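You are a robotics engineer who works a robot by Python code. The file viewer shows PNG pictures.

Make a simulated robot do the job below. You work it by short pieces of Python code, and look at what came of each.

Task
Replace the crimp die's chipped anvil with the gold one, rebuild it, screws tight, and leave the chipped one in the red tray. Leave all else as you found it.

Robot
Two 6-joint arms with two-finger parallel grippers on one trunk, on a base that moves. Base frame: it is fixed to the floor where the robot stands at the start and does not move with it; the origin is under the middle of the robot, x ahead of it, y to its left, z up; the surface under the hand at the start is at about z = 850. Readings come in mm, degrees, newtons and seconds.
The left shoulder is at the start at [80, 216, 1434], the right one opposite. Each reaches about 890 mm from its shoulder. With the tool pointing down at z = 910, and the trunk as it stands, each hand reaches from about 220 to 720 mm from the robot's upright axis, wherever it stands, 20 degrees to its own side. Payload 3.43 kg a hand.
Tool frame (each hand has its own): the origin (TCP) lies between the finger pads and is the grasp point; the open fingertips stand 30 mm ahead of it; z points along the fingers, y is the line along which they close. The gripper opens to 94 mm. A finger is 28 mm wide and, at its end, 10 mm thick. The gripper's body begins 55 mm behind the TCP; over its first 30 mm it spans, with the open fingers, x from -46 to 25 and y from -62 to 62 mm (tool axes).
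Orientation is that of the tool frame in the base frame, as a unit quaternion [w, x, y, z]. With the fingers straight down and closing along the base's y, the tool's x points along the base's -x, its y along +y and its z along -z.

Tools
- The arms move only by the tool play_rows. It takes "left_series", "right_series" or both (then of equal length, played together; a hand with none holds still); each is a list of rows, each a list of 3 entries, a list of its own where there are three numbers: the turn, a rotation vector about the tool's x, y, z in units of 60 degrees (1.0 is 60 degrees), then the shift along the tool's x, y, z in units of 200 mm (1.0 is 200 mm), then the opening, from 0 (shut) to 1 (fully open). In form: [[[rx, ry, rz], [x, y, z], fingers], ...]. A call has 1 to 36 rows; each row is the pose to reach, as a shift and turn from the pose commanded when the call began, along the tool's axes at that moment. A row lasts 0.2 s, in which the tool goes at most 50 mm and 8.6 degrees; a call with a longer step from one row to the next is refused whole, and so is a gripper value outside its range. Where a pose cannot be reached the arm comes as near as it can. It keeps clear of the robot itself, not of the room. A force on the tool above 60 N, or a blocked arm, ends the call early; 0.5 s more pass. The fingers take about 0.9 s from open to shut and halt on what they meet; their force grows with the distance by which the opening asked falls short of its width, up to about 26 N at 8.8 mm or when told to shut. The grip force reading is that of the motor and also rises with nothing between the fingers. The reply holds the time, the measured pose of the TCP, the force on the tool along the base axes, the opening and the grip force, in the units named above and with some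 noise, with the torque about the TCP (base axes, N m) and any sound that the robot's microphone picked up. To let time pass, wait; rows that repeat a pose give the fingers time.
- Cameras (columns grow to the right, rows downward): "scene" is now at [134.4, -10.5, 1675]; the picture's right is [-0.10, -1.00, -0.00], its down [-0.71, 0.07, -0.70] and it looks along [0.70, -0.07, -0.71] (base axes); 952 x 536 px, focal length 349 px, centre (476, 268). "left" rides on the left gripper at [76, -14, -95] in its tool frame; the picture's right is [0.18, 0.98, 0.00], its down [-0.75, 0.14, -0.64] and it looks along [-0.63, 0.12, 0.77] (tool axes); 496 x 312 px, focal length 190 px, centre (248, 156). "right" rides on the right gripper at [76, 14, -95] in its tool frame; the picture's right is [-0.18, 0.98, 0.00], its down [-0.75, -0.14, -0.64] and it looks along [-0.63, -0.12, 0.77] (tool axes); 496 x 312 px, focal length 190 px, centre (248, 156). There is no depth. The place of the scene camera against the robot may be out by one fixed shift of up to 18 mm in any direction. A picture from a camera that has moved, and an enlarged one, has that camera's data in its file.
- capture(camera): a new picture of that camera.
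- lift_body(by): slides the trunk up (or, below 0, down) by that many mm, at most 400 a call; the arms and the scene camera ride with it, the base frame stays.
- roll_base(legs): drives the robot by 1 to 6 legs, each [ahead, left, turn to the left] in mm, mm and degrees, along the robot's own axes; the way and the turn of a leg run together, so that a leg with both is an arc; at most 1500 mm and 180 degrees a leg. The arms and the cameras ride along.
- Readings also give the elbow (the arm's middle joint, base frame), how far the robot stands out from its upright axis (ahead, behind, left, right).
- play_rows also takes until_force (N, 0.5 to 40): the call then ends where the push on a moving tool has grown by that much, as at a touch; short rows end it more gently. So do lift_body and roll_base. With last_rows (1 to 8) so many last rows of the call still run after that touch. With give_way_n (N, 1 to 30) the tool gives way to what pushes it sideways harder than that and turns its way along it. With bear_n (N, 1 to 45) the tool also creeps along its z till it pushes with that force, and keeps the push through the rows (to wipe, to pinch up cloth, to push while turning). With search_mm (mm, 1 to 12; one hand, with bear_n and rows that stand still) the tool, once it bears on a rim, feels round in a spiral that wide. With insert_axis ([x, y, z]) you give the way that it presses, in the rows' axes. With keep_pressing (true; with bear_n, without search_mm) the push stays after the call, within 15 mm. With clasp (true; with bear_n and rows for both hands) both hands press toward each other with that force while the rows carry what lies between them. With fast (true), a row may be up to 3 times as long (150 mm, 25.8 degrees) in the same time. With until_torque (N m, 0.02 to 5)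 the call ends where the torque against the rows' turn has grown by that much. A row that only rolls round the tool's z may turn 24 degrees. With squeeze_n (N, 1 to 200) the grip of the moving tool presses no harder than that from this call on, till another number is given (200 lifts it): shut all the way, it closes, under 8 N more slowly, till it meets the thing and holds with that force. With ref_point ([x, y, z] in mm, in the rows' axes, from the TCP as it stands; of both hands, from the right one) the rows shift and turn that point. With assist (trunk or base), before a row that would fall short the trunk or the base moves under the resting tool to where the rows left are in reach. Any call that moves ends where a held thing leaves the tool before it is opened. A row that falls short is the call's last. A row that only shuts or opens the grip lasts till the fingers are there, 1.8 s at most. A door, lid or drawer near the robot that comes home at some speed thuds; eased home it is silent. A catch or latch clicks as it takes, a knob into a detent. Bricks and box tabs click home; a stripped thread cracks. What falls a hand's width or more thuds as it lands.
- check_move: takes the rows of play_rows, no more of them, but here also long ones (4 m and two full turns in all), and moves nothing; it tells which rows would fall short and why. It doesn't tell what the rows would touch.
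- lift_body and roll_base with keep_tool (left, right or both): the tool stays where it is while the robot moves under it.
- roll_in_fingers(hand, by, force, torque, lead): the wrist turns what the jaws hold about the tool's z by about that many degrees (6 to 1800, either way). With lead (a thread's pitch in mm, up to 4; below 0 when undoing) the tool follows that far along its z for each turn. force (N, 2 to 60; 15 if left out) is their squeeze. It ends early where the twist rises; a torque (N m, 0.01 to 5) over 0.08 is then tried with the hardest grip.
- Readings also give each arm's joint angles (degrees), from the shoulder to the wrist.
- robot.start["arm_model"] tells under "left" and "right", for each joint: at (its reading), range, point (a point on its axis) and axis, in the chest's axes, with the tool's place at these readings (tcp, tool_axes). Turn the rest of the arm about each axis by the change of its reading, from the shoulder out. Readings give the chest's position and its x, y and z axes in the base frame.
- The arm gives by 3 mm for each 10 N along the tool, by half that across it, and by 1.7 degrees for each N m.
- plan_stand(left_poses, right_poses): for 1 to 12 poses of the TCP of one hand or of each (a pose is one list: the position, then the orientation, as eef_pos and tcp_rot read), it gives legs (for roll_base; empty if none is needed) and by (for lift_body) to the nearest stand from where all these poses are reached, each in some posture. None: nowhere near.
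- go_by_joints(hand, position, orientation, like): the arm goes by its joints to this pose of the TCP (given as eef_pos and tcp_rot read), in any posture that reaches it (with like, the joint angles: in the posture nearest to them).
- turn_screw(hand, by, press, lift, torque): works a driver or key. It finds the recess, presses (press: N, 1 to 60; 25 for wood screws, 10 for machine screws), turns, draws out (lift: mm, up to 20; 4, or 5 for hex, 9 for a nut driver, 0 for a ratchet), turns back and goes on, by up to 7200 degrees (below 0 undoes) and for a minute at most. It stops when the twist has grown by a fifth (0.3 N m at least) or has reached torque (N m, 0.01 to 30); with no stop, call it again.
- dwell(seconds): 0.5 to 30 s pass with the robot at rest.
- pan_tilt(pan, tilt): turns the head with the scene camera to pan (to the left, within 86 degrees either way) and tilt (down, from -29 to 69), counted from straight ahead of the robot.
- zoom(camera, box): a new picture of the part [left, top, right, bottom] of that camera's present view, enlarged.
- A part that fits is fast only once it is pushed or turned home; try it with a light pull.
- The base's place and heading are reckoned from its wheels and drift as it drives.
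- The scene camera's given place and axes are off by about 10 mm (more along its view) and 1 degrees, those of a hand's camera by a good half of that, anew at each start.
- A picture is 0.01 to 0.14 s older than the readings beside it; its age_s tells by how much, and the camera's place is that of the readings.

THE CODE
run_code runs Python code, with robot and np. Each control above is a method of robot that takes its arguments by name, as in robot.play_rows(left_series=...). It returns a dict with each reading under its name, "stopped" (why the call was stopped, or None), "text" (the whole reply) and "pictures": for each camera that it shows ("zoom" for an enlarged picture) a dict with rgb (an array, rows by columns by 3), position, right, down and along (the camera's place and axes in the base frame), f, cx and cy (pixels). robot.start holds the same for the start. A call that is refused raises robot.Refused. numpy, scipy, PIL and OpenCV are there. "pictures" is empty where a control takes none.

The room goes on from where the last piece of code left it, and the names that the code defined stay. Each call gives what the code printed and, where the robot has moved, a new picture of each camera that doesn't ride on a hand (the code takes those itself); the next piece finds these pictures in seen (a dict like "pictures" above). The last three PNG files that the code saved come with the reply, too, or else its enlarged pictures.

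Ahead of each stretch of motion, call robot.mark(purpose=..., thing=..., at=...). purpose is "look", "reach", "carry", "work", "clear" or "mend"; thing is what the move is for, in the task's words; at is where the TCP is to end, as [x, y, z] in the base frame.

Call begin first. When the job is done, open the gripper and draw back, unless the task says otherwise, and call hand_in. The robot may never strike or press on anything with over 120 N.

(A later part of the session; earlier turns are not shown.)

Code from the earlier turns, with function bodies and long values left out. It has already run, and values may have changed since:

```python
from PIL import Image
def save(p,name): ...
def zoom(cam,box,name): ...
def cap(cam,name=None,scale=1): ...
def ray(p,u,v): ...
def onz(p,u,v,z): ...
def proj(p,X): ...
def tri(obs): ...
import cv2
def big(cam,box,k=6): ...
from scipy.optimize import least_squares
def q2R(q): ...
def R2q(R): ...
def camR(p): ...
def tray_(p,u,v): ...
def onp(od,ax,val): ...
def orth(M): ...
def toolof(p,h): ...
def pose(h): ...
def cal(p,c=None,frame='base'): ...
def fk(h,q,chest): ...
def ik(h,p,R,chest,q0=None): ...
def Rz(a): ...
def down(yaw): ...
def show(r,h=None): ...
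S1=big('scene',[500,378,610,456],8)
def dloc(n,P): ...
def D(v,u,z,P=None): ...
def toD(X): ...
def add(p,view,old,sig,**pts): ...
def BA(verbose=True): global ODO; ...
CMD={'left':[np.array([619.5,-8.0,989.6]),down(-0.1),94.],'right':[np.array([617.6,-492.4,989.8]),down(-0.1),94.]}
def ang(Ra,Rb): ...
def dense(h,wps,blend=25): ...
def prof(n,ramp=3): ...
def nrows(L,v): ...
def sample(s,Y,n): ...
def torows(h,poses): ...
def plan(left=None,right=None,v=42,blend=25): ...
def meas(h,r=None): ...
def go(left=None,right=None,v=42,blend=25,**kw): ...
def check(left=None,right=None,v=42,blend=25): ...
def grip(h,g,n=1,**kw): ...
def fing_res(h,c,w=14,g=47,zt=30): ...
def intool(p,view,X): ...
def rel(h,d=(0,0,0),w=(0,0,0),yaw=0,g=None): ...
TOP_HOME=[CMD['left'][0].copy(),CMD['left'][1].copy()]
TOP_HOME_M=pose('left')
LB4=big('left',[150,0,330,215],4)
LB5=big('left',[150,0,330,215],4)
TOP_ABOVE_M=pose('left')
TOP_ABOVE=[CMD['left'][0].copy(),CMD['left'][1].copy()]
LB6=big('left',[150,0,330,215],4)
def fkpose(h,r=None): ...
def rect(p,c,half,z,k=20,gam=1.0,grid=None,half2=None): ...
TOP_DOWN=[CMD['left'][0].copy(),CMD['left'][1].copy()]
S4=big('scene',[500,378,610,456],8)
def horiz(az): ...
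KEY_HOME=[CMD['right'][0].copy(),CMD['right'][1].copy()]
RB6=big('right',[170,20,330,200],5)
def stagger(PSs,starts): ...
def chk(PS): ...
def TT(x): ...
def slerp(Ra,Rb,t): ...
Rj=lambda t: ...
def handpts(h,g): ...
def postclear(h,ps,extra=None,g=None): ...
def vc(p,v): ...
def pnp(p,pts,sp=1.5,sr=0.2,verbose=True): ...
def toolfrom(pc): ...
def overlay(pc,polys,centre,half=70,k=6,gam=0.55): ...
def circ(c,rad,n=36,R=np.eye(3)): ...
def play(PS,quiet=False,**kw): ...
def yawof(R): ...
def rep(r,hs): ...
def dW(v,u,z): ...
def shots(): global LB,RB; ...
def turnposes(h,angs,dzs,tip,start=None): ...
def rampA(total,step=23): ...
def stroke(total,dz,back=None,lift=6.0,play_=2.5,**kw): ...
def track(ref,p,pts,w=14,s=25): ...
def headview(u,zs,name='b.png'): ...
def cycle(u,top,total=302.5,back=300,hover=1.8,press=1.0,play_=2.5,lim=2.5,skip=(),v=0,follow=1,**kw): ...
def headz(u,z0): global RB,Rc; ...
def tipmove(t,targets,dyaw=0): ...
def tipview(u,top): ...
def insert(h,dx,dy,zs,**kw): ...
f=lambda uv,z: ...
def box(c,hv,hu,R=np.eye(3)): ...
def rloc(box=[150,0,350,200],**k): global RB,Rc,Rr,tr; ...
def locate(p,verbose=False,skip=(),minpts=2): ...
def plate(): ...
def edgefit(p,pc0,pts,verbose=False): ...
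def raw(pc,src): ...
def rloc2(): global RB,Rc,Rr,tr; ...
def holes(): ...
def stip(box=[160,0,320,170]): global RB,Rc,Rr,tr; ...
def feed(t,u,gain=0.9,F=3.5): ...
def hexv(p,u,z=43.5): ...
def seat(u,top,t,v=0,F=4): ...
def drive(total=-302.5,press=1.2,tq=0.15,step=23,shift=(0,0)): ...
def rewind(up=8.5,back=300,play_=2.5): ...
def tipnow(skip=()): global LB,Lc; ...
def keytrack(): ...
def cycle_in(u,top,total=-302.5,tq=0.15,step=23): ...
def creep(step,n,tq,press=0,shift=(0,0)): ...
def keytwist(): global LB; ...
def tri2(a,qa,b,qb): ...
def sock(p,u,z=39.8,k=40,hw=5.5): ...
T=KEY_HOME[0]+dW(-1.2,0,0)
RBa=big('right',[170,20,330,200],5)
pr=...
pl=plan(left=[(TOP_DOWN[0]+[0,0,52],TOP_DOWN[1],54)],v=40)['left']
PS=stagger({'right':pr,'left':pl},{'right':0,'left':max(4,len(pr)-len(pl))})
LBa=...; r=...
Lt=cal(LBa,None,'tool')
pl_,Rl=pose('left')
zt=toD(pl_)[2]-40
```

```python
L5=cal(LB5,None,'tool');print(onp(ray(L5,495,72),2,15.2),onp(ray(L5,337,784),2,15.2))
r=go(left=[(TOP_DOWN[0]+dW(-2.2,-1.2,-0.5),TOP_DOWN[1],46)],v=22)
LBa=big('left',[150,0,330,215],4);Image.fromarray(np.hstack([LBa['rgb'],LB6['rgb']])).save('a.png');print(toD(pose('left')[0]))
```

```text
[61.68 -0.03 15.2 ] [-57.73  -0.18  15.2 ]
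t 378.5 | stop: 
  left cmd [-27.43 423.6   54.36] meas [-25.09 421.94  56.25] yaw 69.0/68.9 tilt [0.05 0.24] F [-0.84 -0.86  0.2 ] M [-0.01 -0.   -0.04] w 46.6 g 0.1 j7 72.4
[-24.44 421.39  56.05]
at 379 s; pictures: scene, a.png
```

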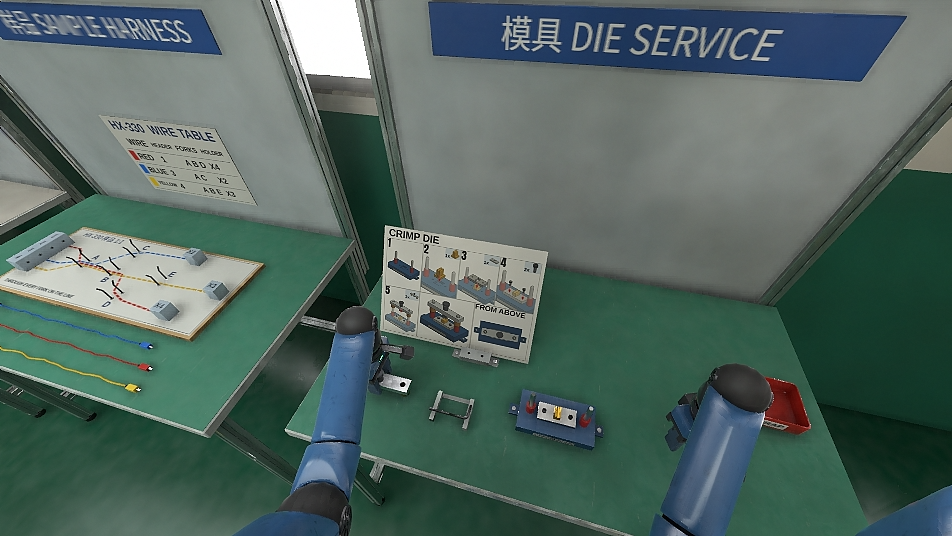

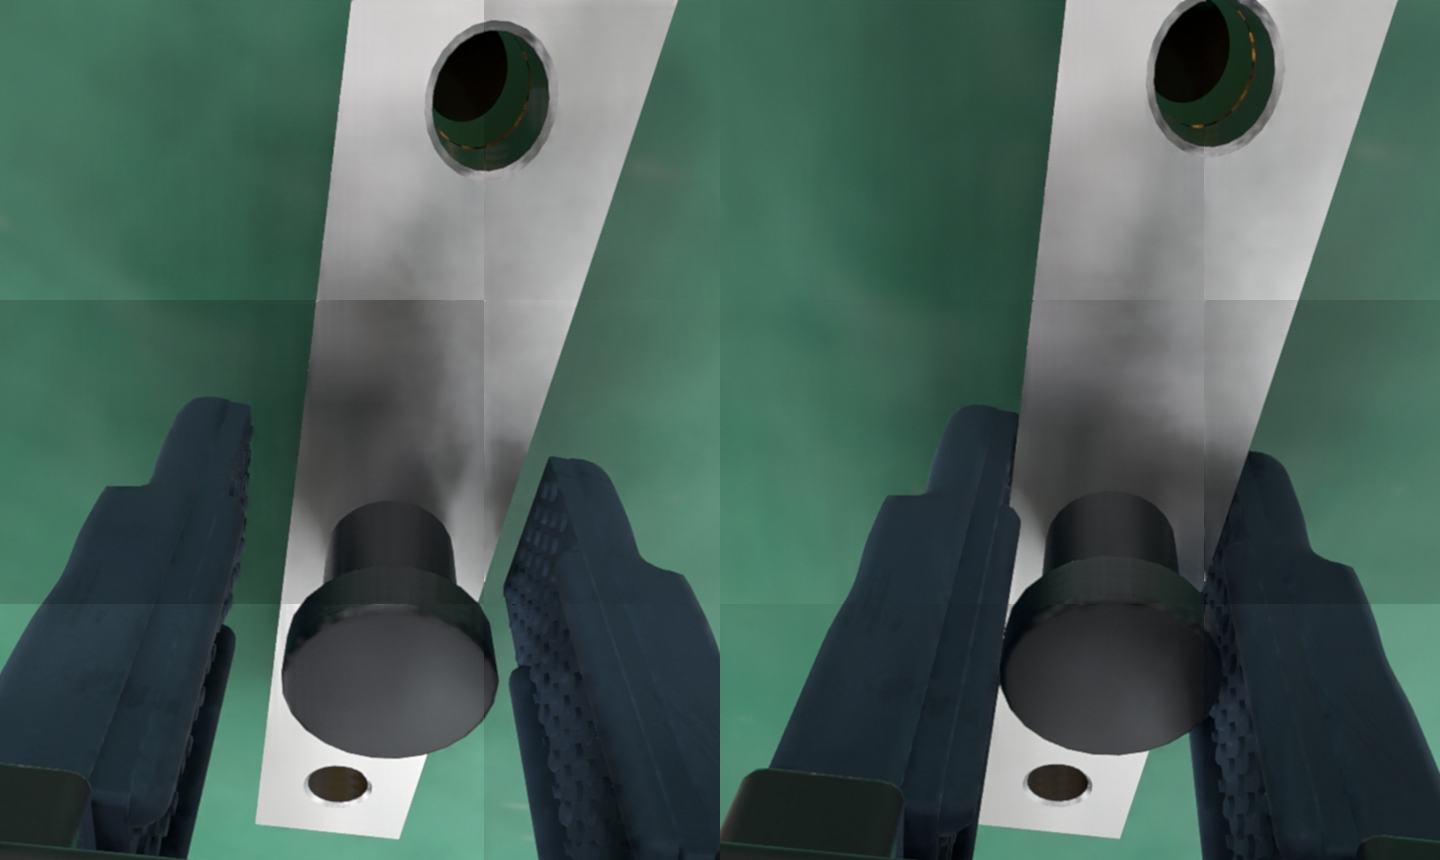

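```python
r=play({'left':[rel('left',w=(0,0,-0.6),g=0)]})
LBa=big('left',[150,0,330,215],4);Image.fromarray(np.hstack([LBa['rgb'],LB6['rgb']])).save('a.png');print(toD(pose('left')[0]))
def plateinhand(p,ref=L5,z0=15.2):
    pt=cal(p,None,'tool')
    def trect(pc,c,hw,z,k=10):
        n=int(2*hw*k);jj,ii=np.meshgrid(np.arange(n)+.5,np.arange(n)+.5)
        uv=proj(pc,np.stack([c[0]+hw-ii/k,c[1]-hw+jj/k,np.full_like(ii,z)],-1))-0.5
        return cv2.remap(pc['rgb'].astype(np.float32).mean(2),uv[...,0].astype(np.float32),uv[...,1].astype(np.float32),cv2.INTER_CUBIC)
    return pt
print(toD(TOP_ABOVE[0]),toD(TOP_ABOVE_M[0]),toD(TOP_HOME_M[0]),yawof(TOP_HOME[1]),yawof(TOP_HOME_M[1]))
```

```text
t 379.7 | stop: 
  left cmd [-27.43 423.6   53.76] meas [-25.27 421.88  56.7 ] yaw 69.0/68.9 tilt [0.03 0.24] F [-0.88 -0.77  1.2 ] M [0.02 0.04 0.04] w 32.0 g 25.9 j7 72.4
[-24.63 421.34  56.45]
[  0.08   0.25 171.53] [  0.63   1.41 170.18] [  0.98   1.41 107.87] 69.16900912445541 68.94186071042401
at 380 s; pictures: scene, a.png
```

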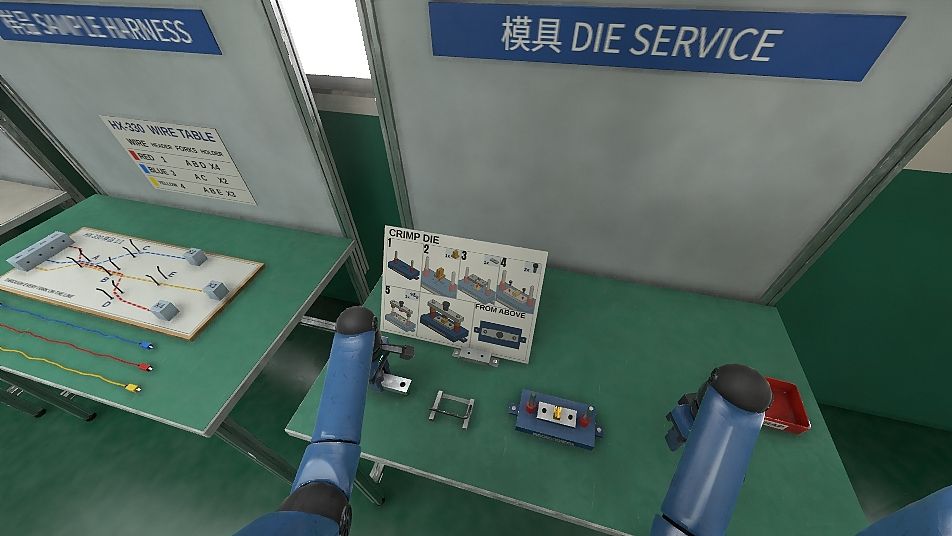

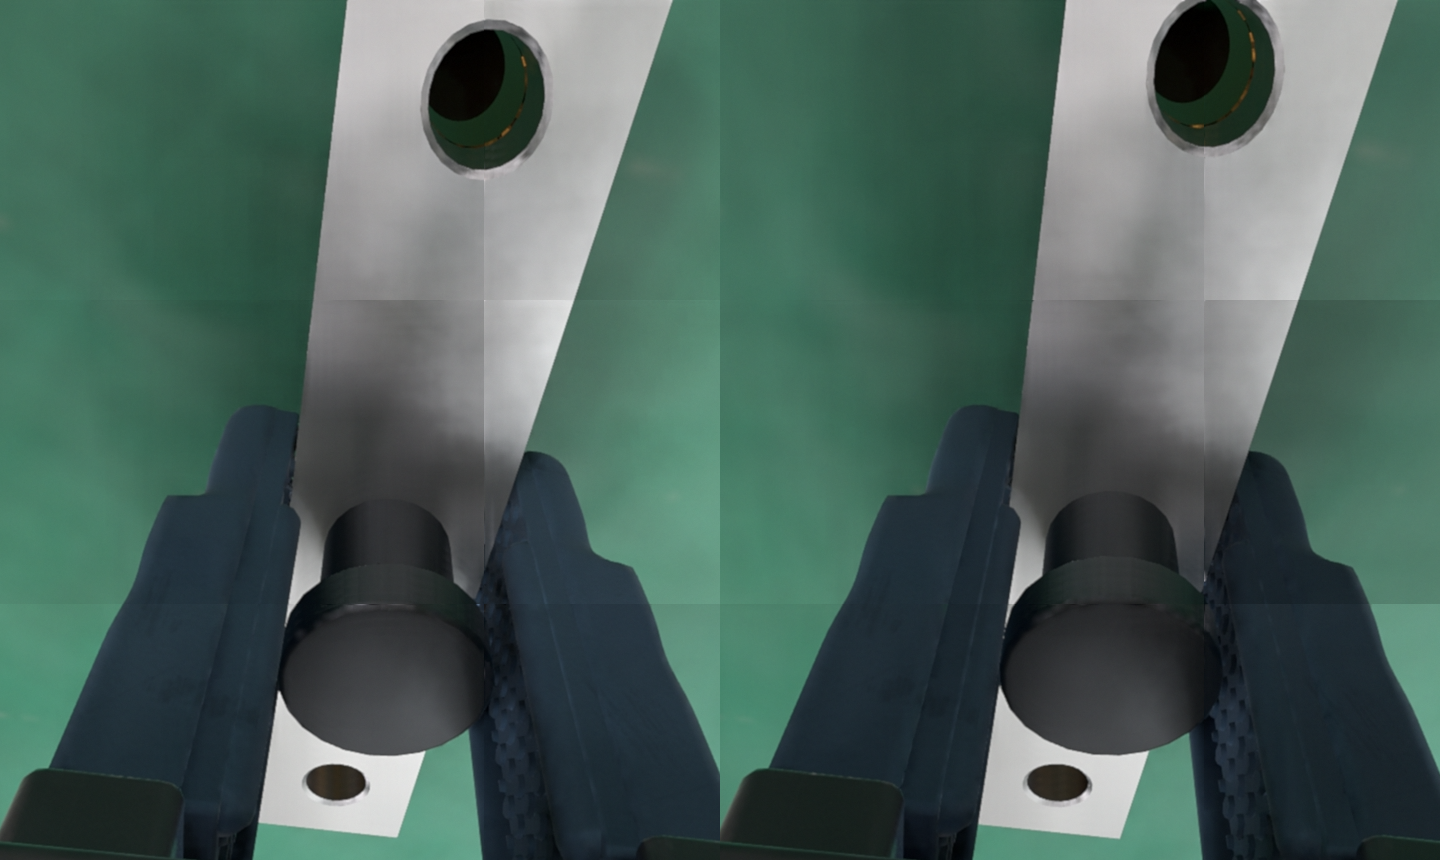

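```python
Lt=cal(LBa,None,'tool');h0=np.array([[61.68,-0.03,15.2],[-57.73,-0.18,15.2]])
s=least_squares(lambda d:(proj(Lt,h0+d)-[[486.5,100],[336,784]]).ravel(),np.zeros(3));DP=s.x;print(DP,s.fun)
TA=TOP_ABOVE[0]-TOP_ABOVE[1]@[DP[0],DP[1],0]+dW(-1.0,0,-1)
wl=[(D(-26,422,98),),(D(38,170,146),),(D(40,28,171),TOP_ABOVE[1]),(TA,TOP_ABOVE[1])]
PS=plan(left=wl,blend=35)
PP=np.array([[x,y,z] for x in np.linspace(-76,76,20) for y in (-16,0,16) for z in (17,33)]+[[x+10*np.cos(a),10*np.sin(a),z] for x in (-60,0,60) for a in np.arange(8)*np.pi/4 for z in (45,57.5)])
print(postclear('left',PS['left'],PP))
if chk(PS) and postclear('left',PS['left'],PP)>8:
    robot.mark(purpose='carry',thing="crimp die's top plate",at=TOP_HOME[0].tolist())
    r=play(PS)
    LBa=big('left',[150,0,330,215],4);Image.fromarray(np.hstack([LBa['rgb'],LB5['rgb']])).save('a.png');print(toD(pose('left')[0]))
    RB=big('right',[380,80,496,290],6);save(RB,'b.png')
```

```text
[-2.64  0.01  2.02] [ 0.07  0.02 -0.14 -0.03]
11.1
15 rows: every row is in reach
t 383.1 | stop: 
  left cmd [ -0.89  -2.39 170.53] meas [  0.21  -4.6  171.67] yaw 69.2/69.0 tilt [0.04 0.26] F [ 0.22 -0.56 -4.  ] M [-0.    0.01  0.  ] w 32.0 g 25.8 j7 120.6
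[  0.74  -5.16 171.09]
at 383 s; pictures: scene, a.png, b.png
```

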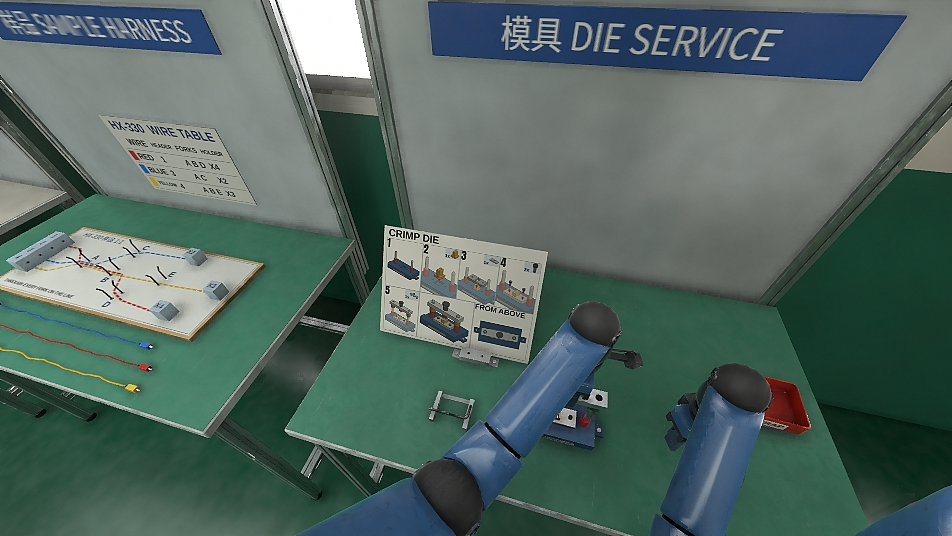

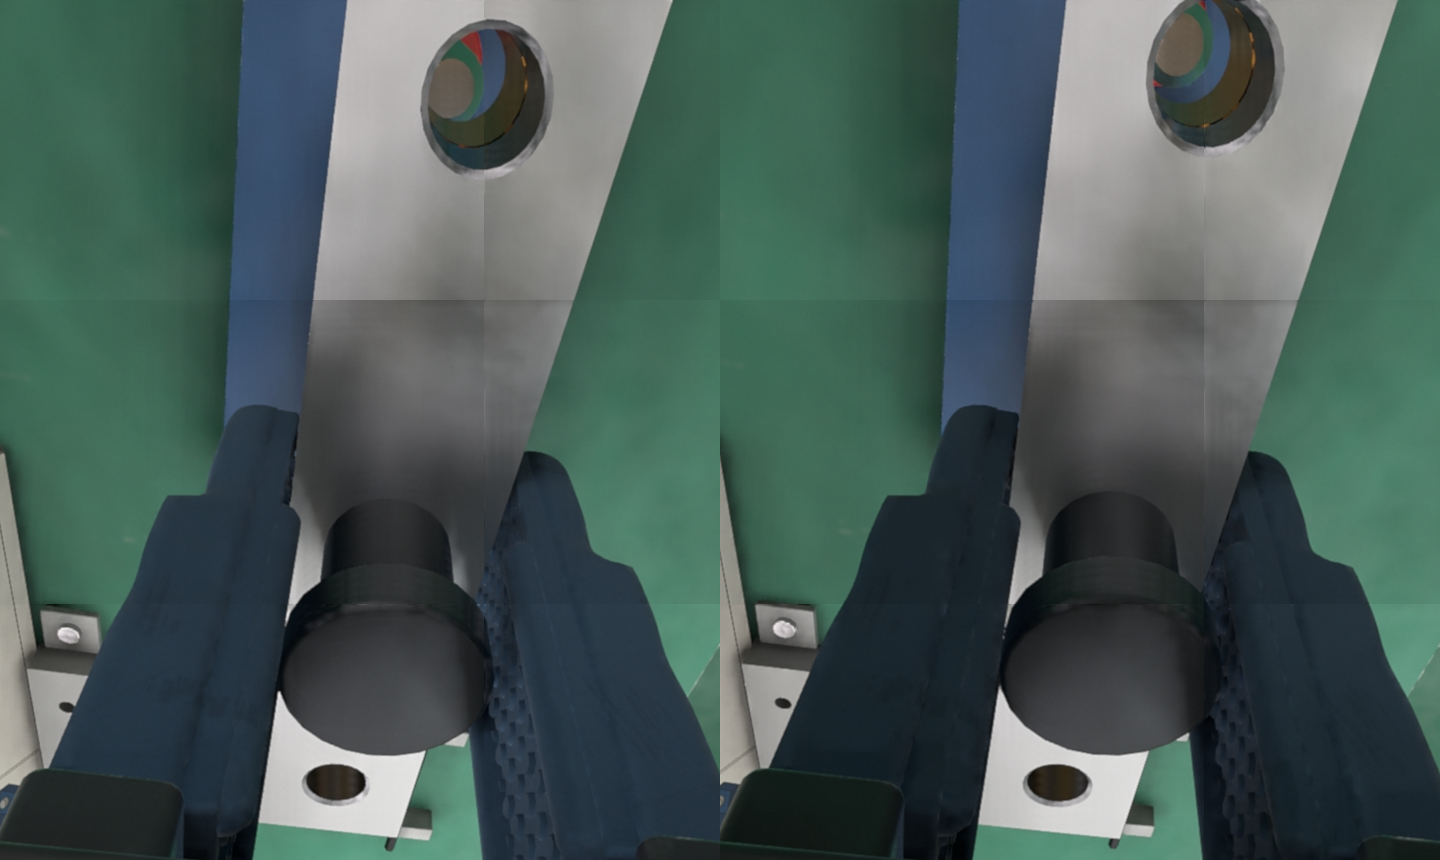

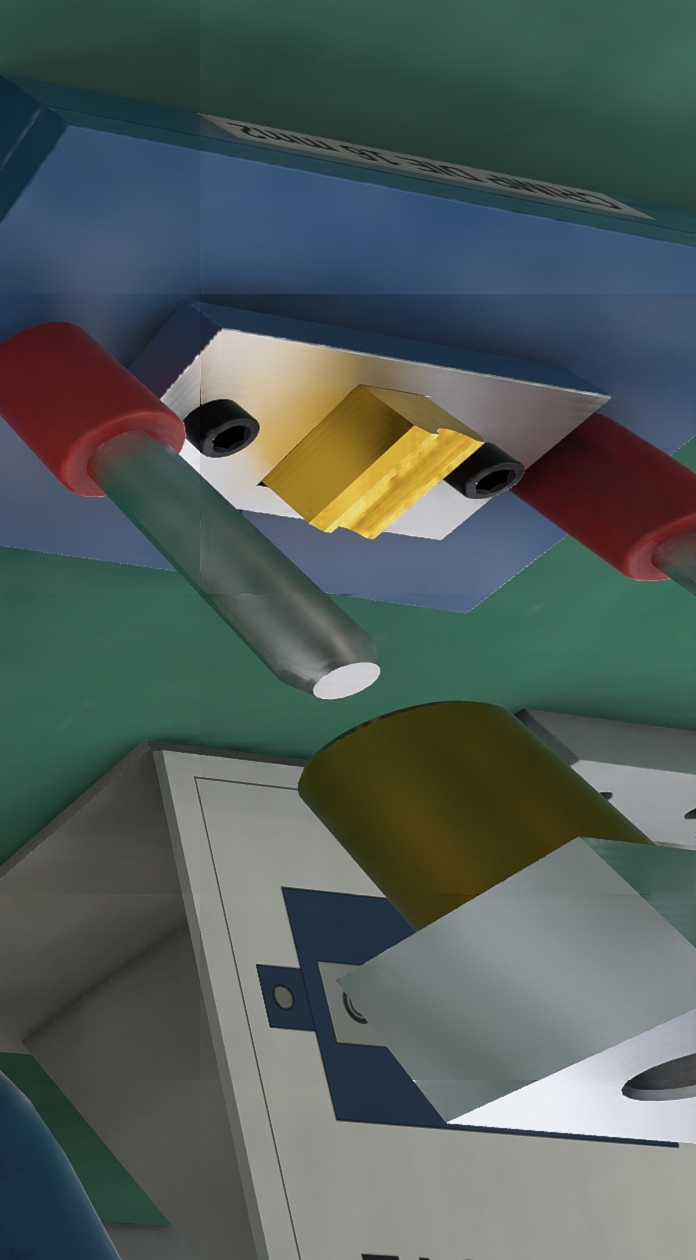

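```python
Lt=cal(LBa,None,'tool')
a=onp(ray(Lt,449.5,88),2,69.1);b=onp(ray(L5,458.5,45),2,68.2);print(a,b,h0[0]+DP)
e=a-(h0[0]+DP);print(e)
ps=[rel('left',(e[0]*0.6*f,e[1]*0.6*f,z)) for f,z in ((0.6,2.5),(1,5.5),(1,7.5),(1,8.3))]
r=play({'left':ps},until_force=4)
LBa=big('left',[240,0,310,60],8);RB=big('right',[400,170,496,250],6)
Image.fromarray(np.hstack([LBa['rgb'],RB['rgb']])).save('a.png');print(toD(pose('left')[0]))
```

```text
[55.42 -0.14 69.1 ] [61.15 -0.09 68.2 ] [59.04 -0.02 17.22]
[-3.62 -0.12 51.88]
t 384.1 | stop: 
  left cmd [ -0.83  -0.21 162.23] meas [  1.98  -2.85 163.46] yaw 69.2/68.9 tilt [0.06 0.25] F [ 0.67  0.48 -4.2 ] M [-0.02  0.02  0.  ] w 32.0 g 25.5 j7 120.3
[  2.52  -3.2  163.47]
at 384 s; pictures: scene, a.png
```

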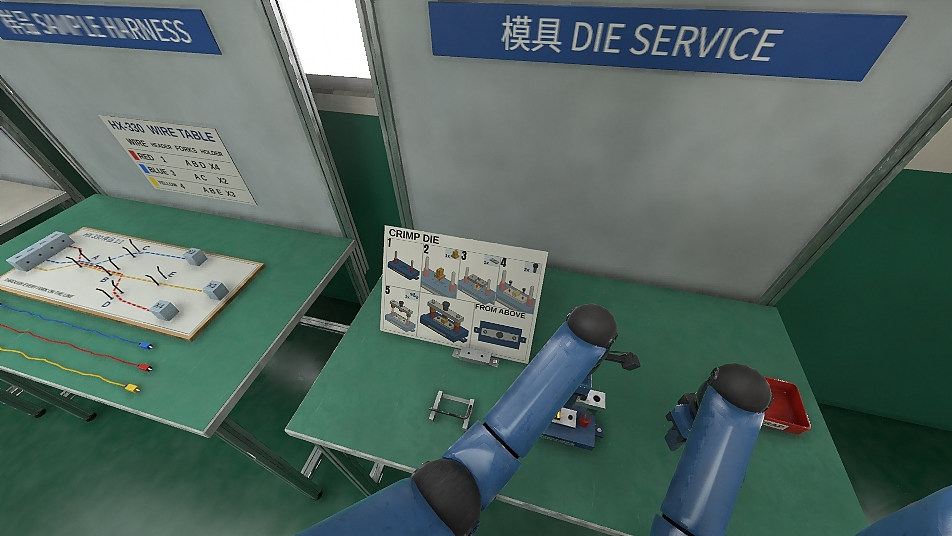

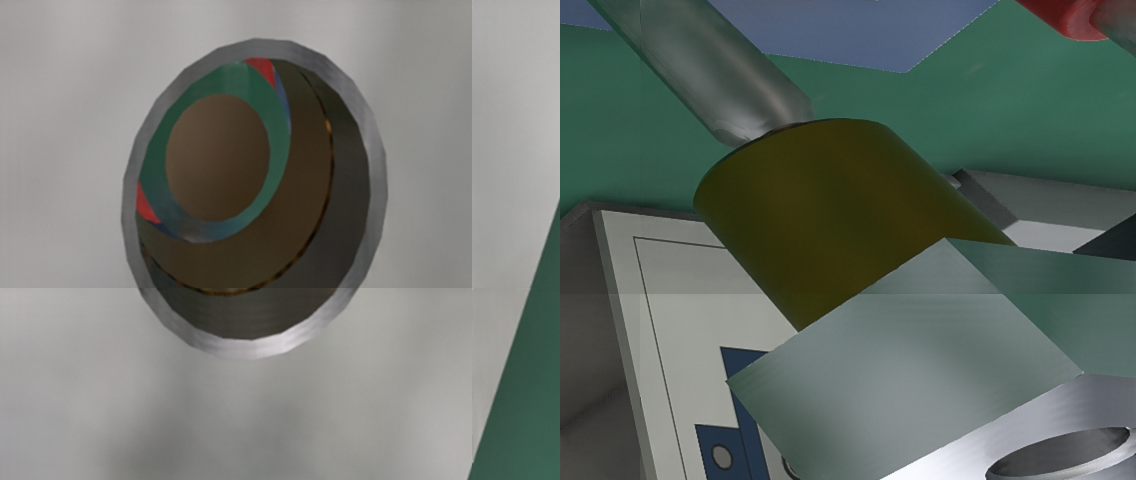

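```python
Lt=cal(LBa,None,'tool')
a=onp(ray(Lt,218,157.5),2,61.5);e=a-(h0[0]+DP);print(e)
ps=[rel('left',(e[0]*0.75*f,e[1]*0.75*f,z)) for f,z in ((0.7,1.5),(1,3.5),(1,6),(1,9),(1,12),(1,15),(1,18))]
r=play({'left':ps},until_force=6)
LBa=big('left',[240,0,310,60],8);RB=big('right',[400,150,496,230],6)
Image.fromarray(np.hstack([LBa['rgb'],RB['rgb']])).save('a.png');print(toD(pose('left')[0]))
```

```text
[-1.37  1.97 44.28]
t 385.8 | stop: 
  left cmd [ -2.31   0.8  144.23] meas [  0.53  -0.9  145.04] yaw 69.2/69.0 tilt [-0.1  0.2] F [ 0.31 -0.52 -4.1 ] M [-0.01  0.04 -0.04] w 32.0 g 25.6 j7 120.2
[  0.56  -0.88 144.82]
at 386 s; pictures: scene, a.png
```

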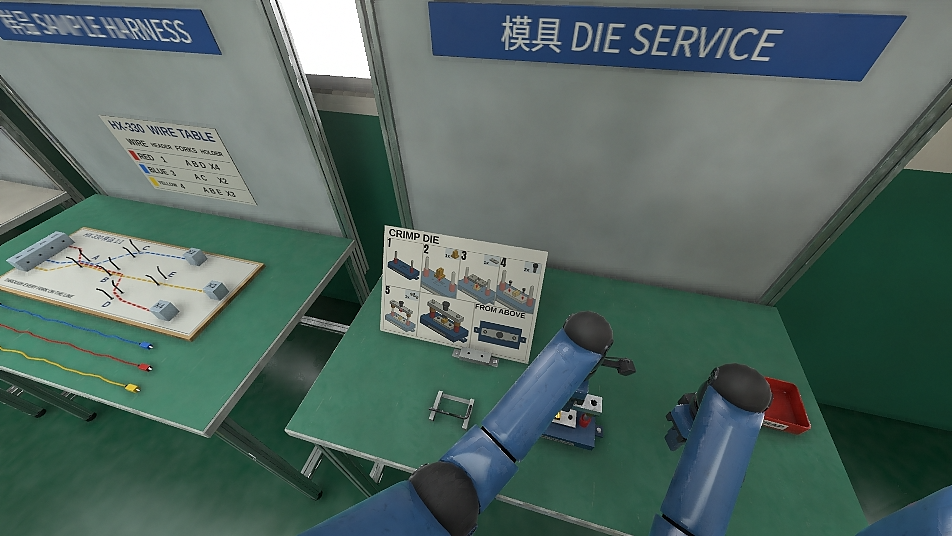

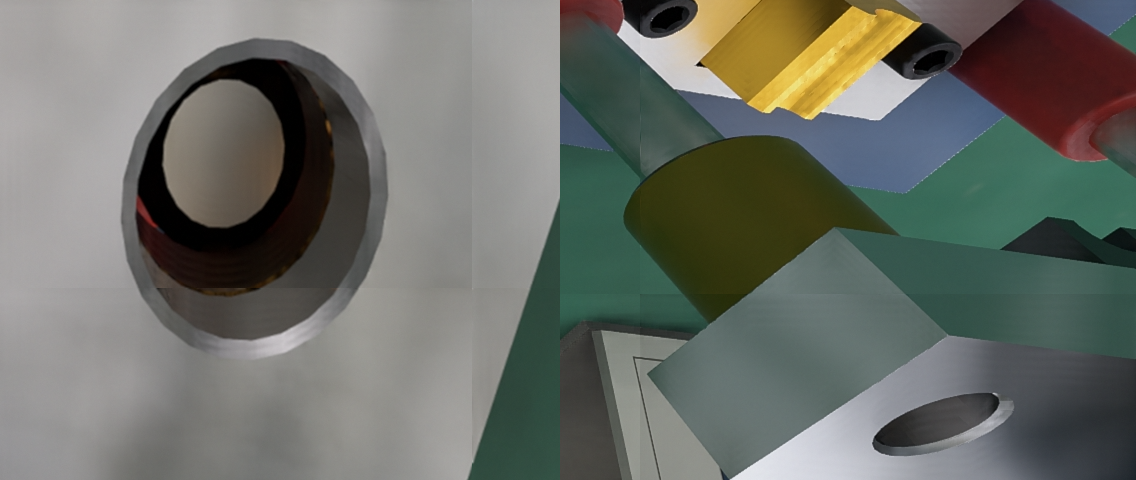

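```python
ps=[rel('left',w=(0,0,-z)) for z in (3.5,8.4,13.3,18.2,23.1,27.5,30.5,32.5,34,35.3,36.5,37.7,39,40.2)]
r=play({'left':ps},until_force=8)
LBa=big('left',[150,0,330,215],4);Image.fromarray(np.hstack([LBa['rgb'],LB4['rgb']])).save('a.png');print(toD(pose('left')[0]))
RB=big('right',[360,80,496,230],6);save(RB,'b.png')
```

```text
t 389.3 | stop: stopped in row 14 (left hand): the force on the tool changed by as much as was asked; the commanded pose now lies on the row's line, as far 
  left cmd [ -2.31   0.8  108.57] meas [  1.03  -0.48 109.46] yaw 69.2/68.9 tilt [0.05 0.17] F [ 0.51 -0.77 -1.  ] M [ 0.02  0.03 -0.01] w 32.0 g 25.8 j7 120.2
[  0.72  -0.9  109.37]
at 389 s; pictures: scene, a.png, b.png
```

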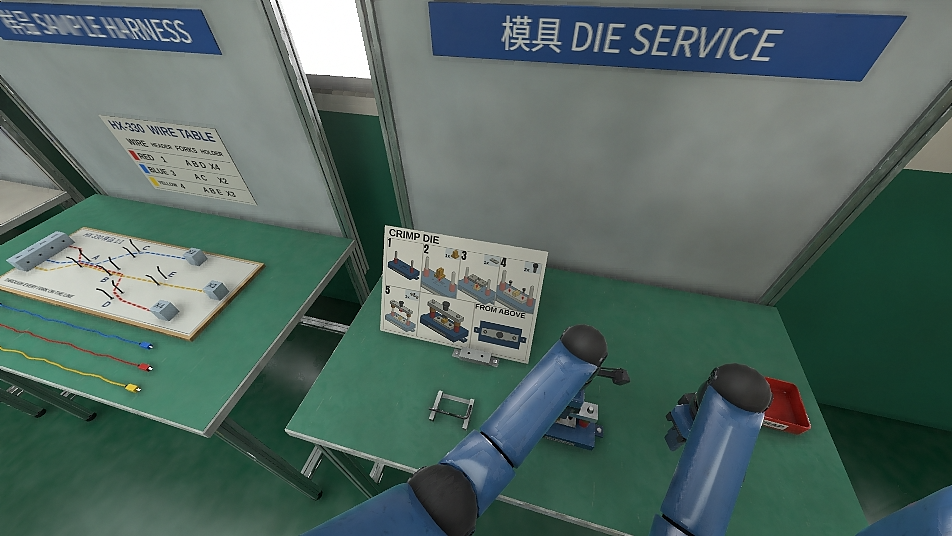

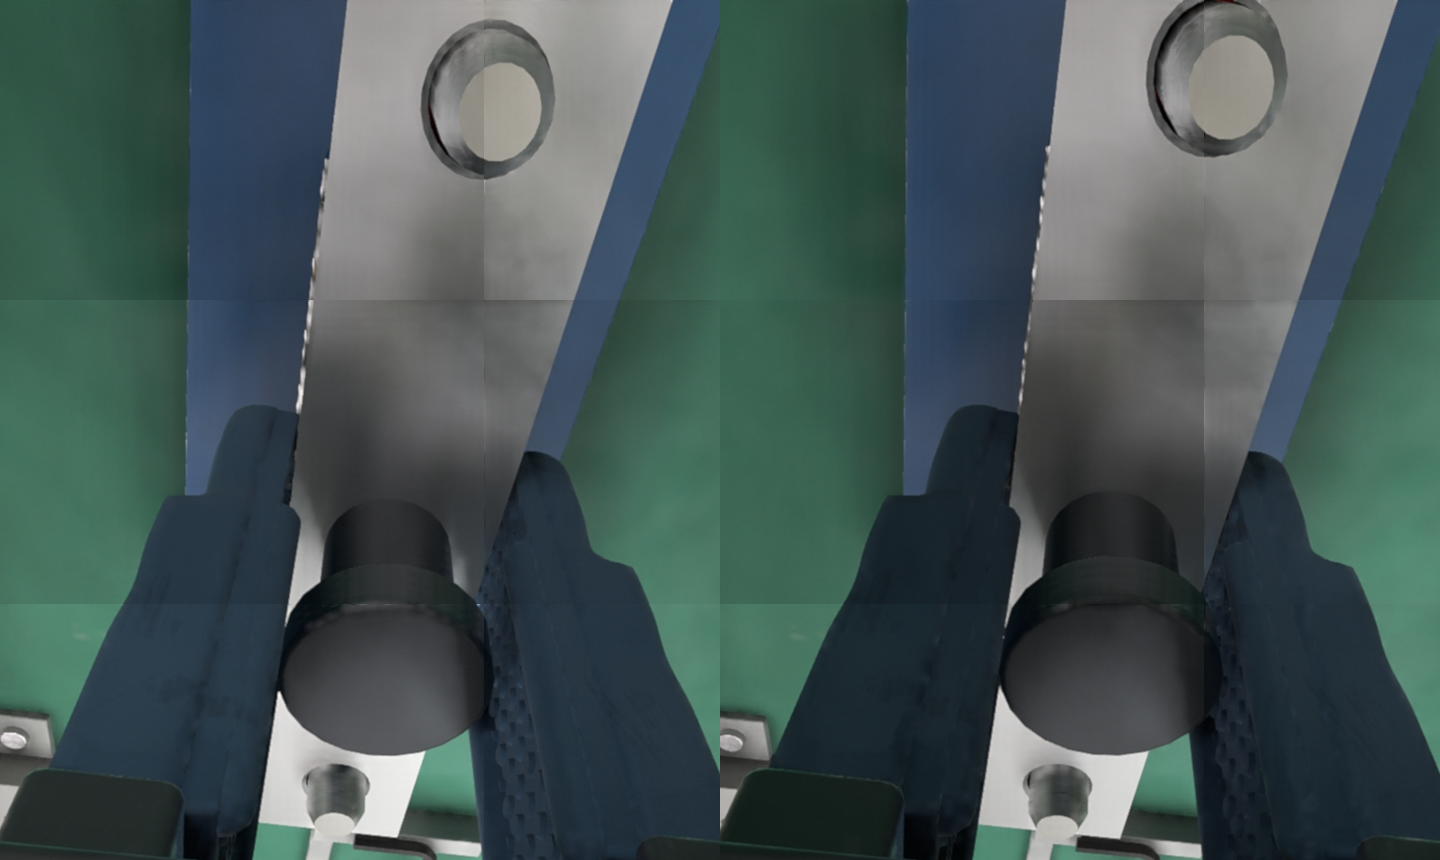

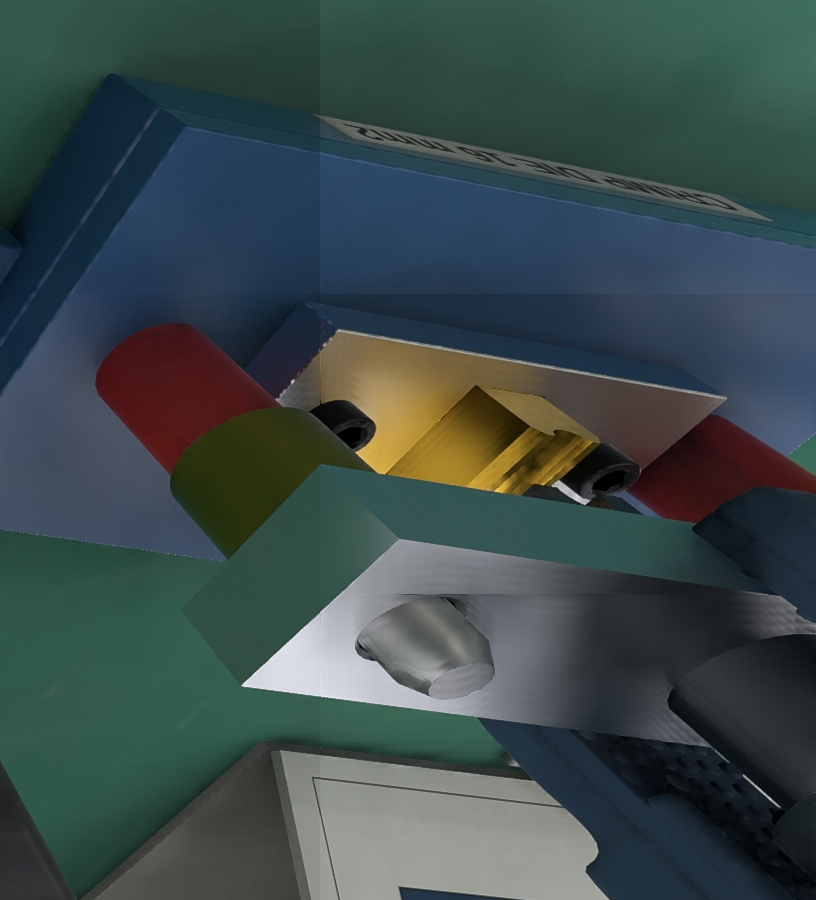

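```python
END=D(35,200,148)
robot.mark(purpose='clear',thing='crimp die',at=END.tolist())
r=grip('left',56)
pl=plan(left=[(D(0,0,170),CMD['left'][1],70),(D(40,40,172),CMD['left'][1],80),(END,down(35),94)],blend=20)['left']
p,R,g=CMD['right'];pr=[(p,R,x) for x in np.linspace(g,94,len(pl)+1)[1:]]
print(postclear('left',pl),[toD(x[0]).round() for x in pl[:6]])
PS={'left':pl,'right':pr}
if chk(PS):
    r=play(PS)
    Sx=big('scene',[500,368,620,456],8);save(Sx,'a.png')
    RB=big('right',[360,80,496,260],5);save(RB,'b.png')
    save(robot.capture(camera='right')['pictures']['right'],'c.png')
```

```text
t 390.1 | stop: 
  left cmd [ -2.31   0.8  108.57] meas [  0.67  -0.13 108.77] yaw 69.2/68.9 tilt [0.04 0.14] F [ 0.33 -0.84 -0.2 ] M [-0.03 -0.01  0.02] w 56.0 g 0.1 j7 120.1
  extra: ['left_mean force: [-0.51, -0.2, -0.7]', 'right_mean force: [-0.42, 0.85, 0.13]']
34.8 [array([ -2.,   1., 118.]), array([ -1.,   0., 138.]), array([  3.,   3., 164.]), array([ 26.,  27., 171.]), array([ 39.,  57., 170.]), array([ 38.,  88., 165.])]
11 rows: every row is in reach
t 392.7 | stop: 
  left cmd [ 35. 200. 148.] meas [ 38.08 197.9  149.77] yaw 35.0/35.1 tilt [ 0.11 -0.09] F [0.1  0.57 0.5 ] M [-0.   -0.02  0.01] w 92.8 g 0.1 j7 64.9
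  right cmd [ -15. -235.  105.] meas [ -13.93 -234.31  107.32] yaw -0.0/0.0 tilt [-0.17 -0.08] F [-0.13 -0.48  0.1 ] M [-0.02 -0.01  0.  ] w 93.5 g 0.0 j7 -40.4
at 393 s; pictures: scene, a.png, b.png, c.png
```

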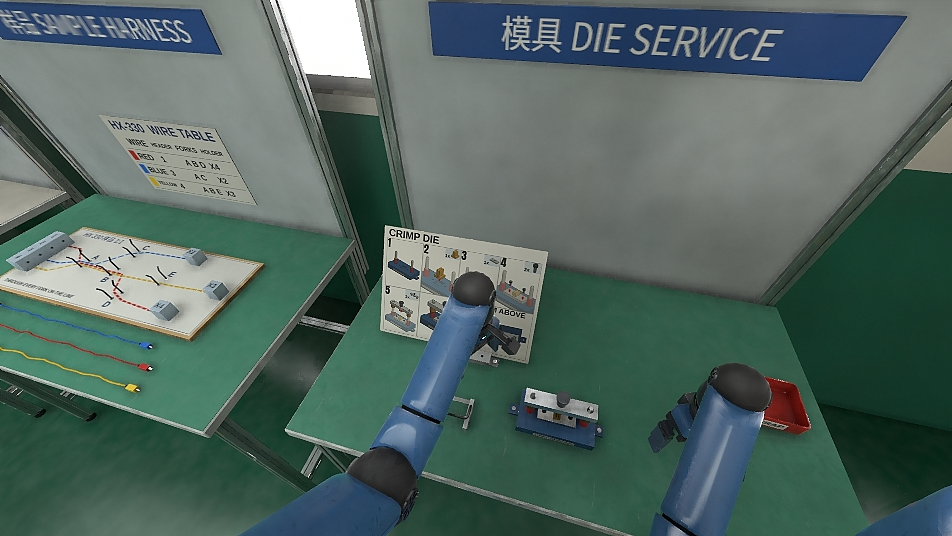

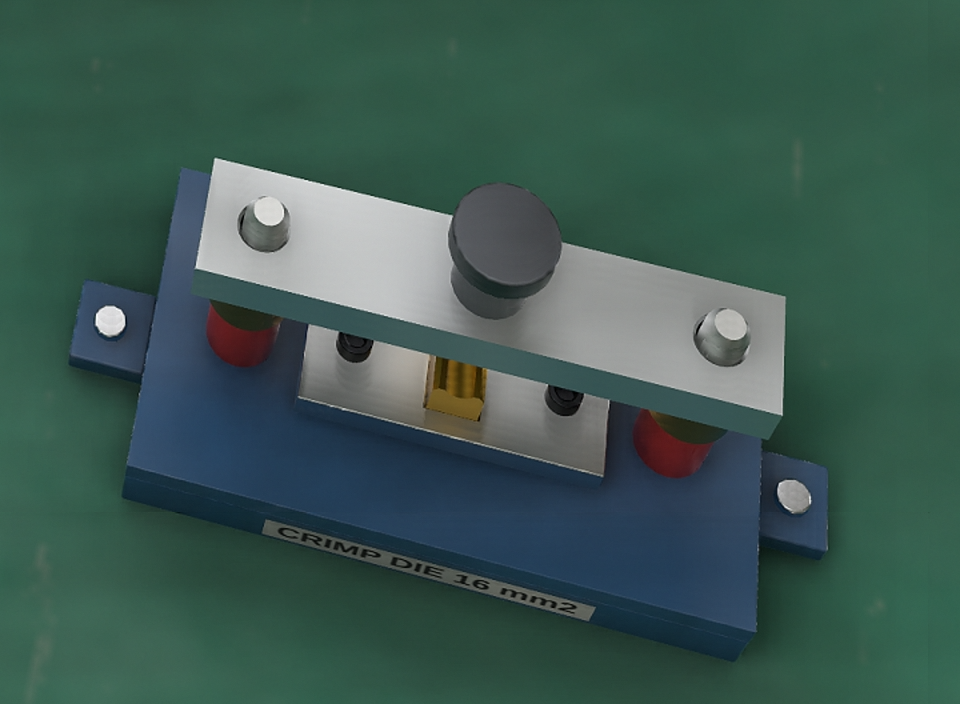

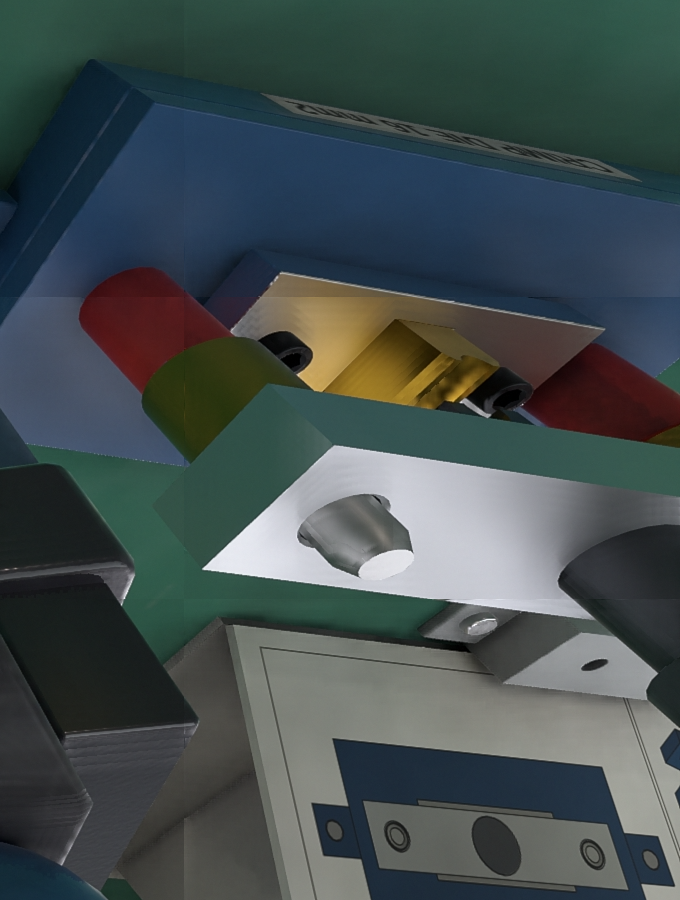

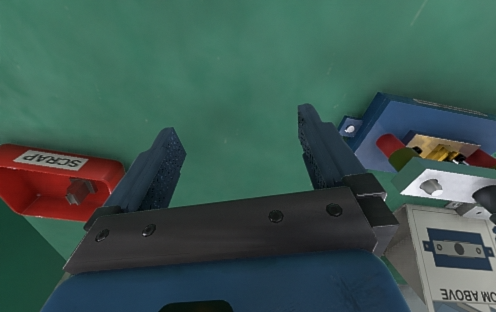

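```python
save(big('right',[0,130,140,230],5),'a.png')
save(robot.capture(camera='left')['pictures']['left'],'b.png')
Sn=robot.capture(camera='scene')['pictures']['scene']
Image.fromarray(np.vstack([S1['rgb'],Sn['rgb']]) if S1['rgb'].shape==Sn['rgb'].shape else S1['rgb']).save('c.png')
```

```text
at 393 s; pictures: a.png, b.png, c.png
```

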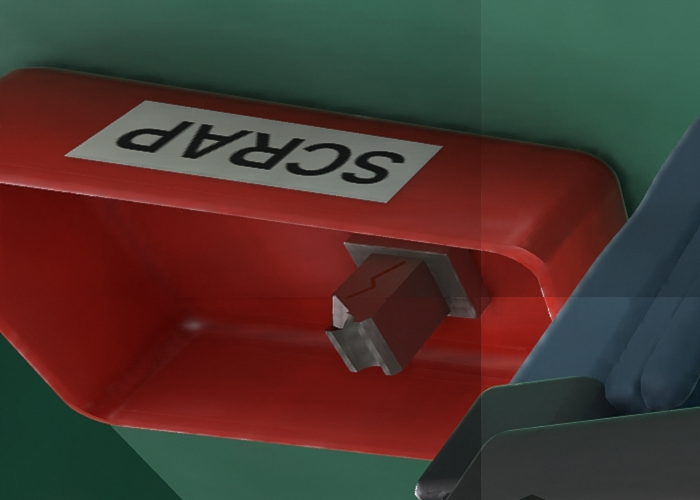

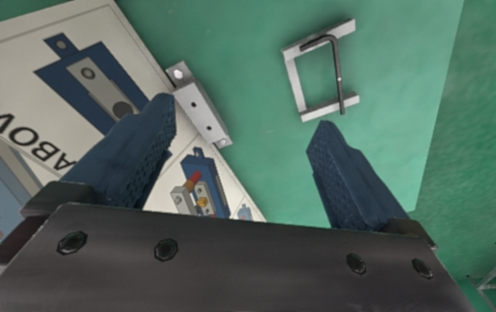

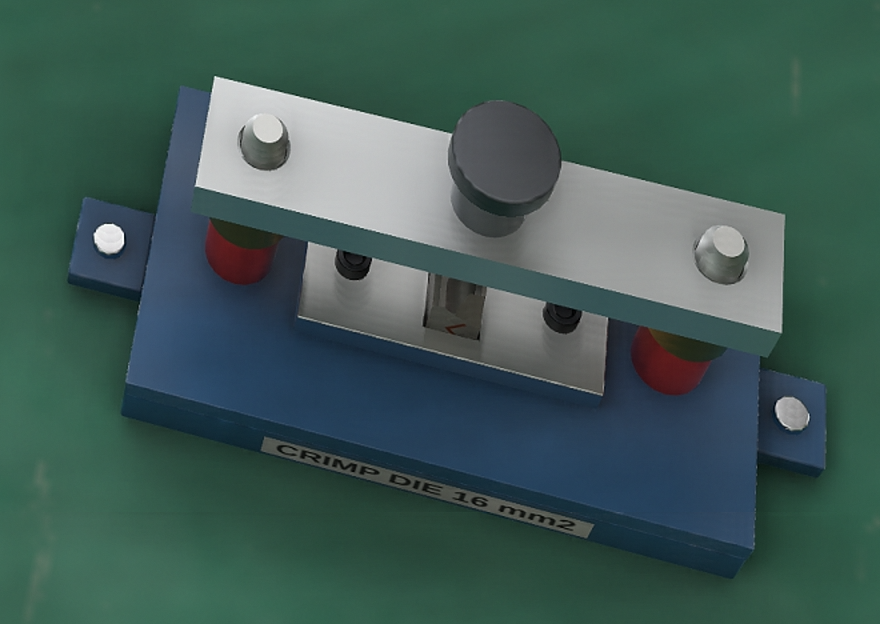

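Request:
hand_in()

```text
Handed in.
```

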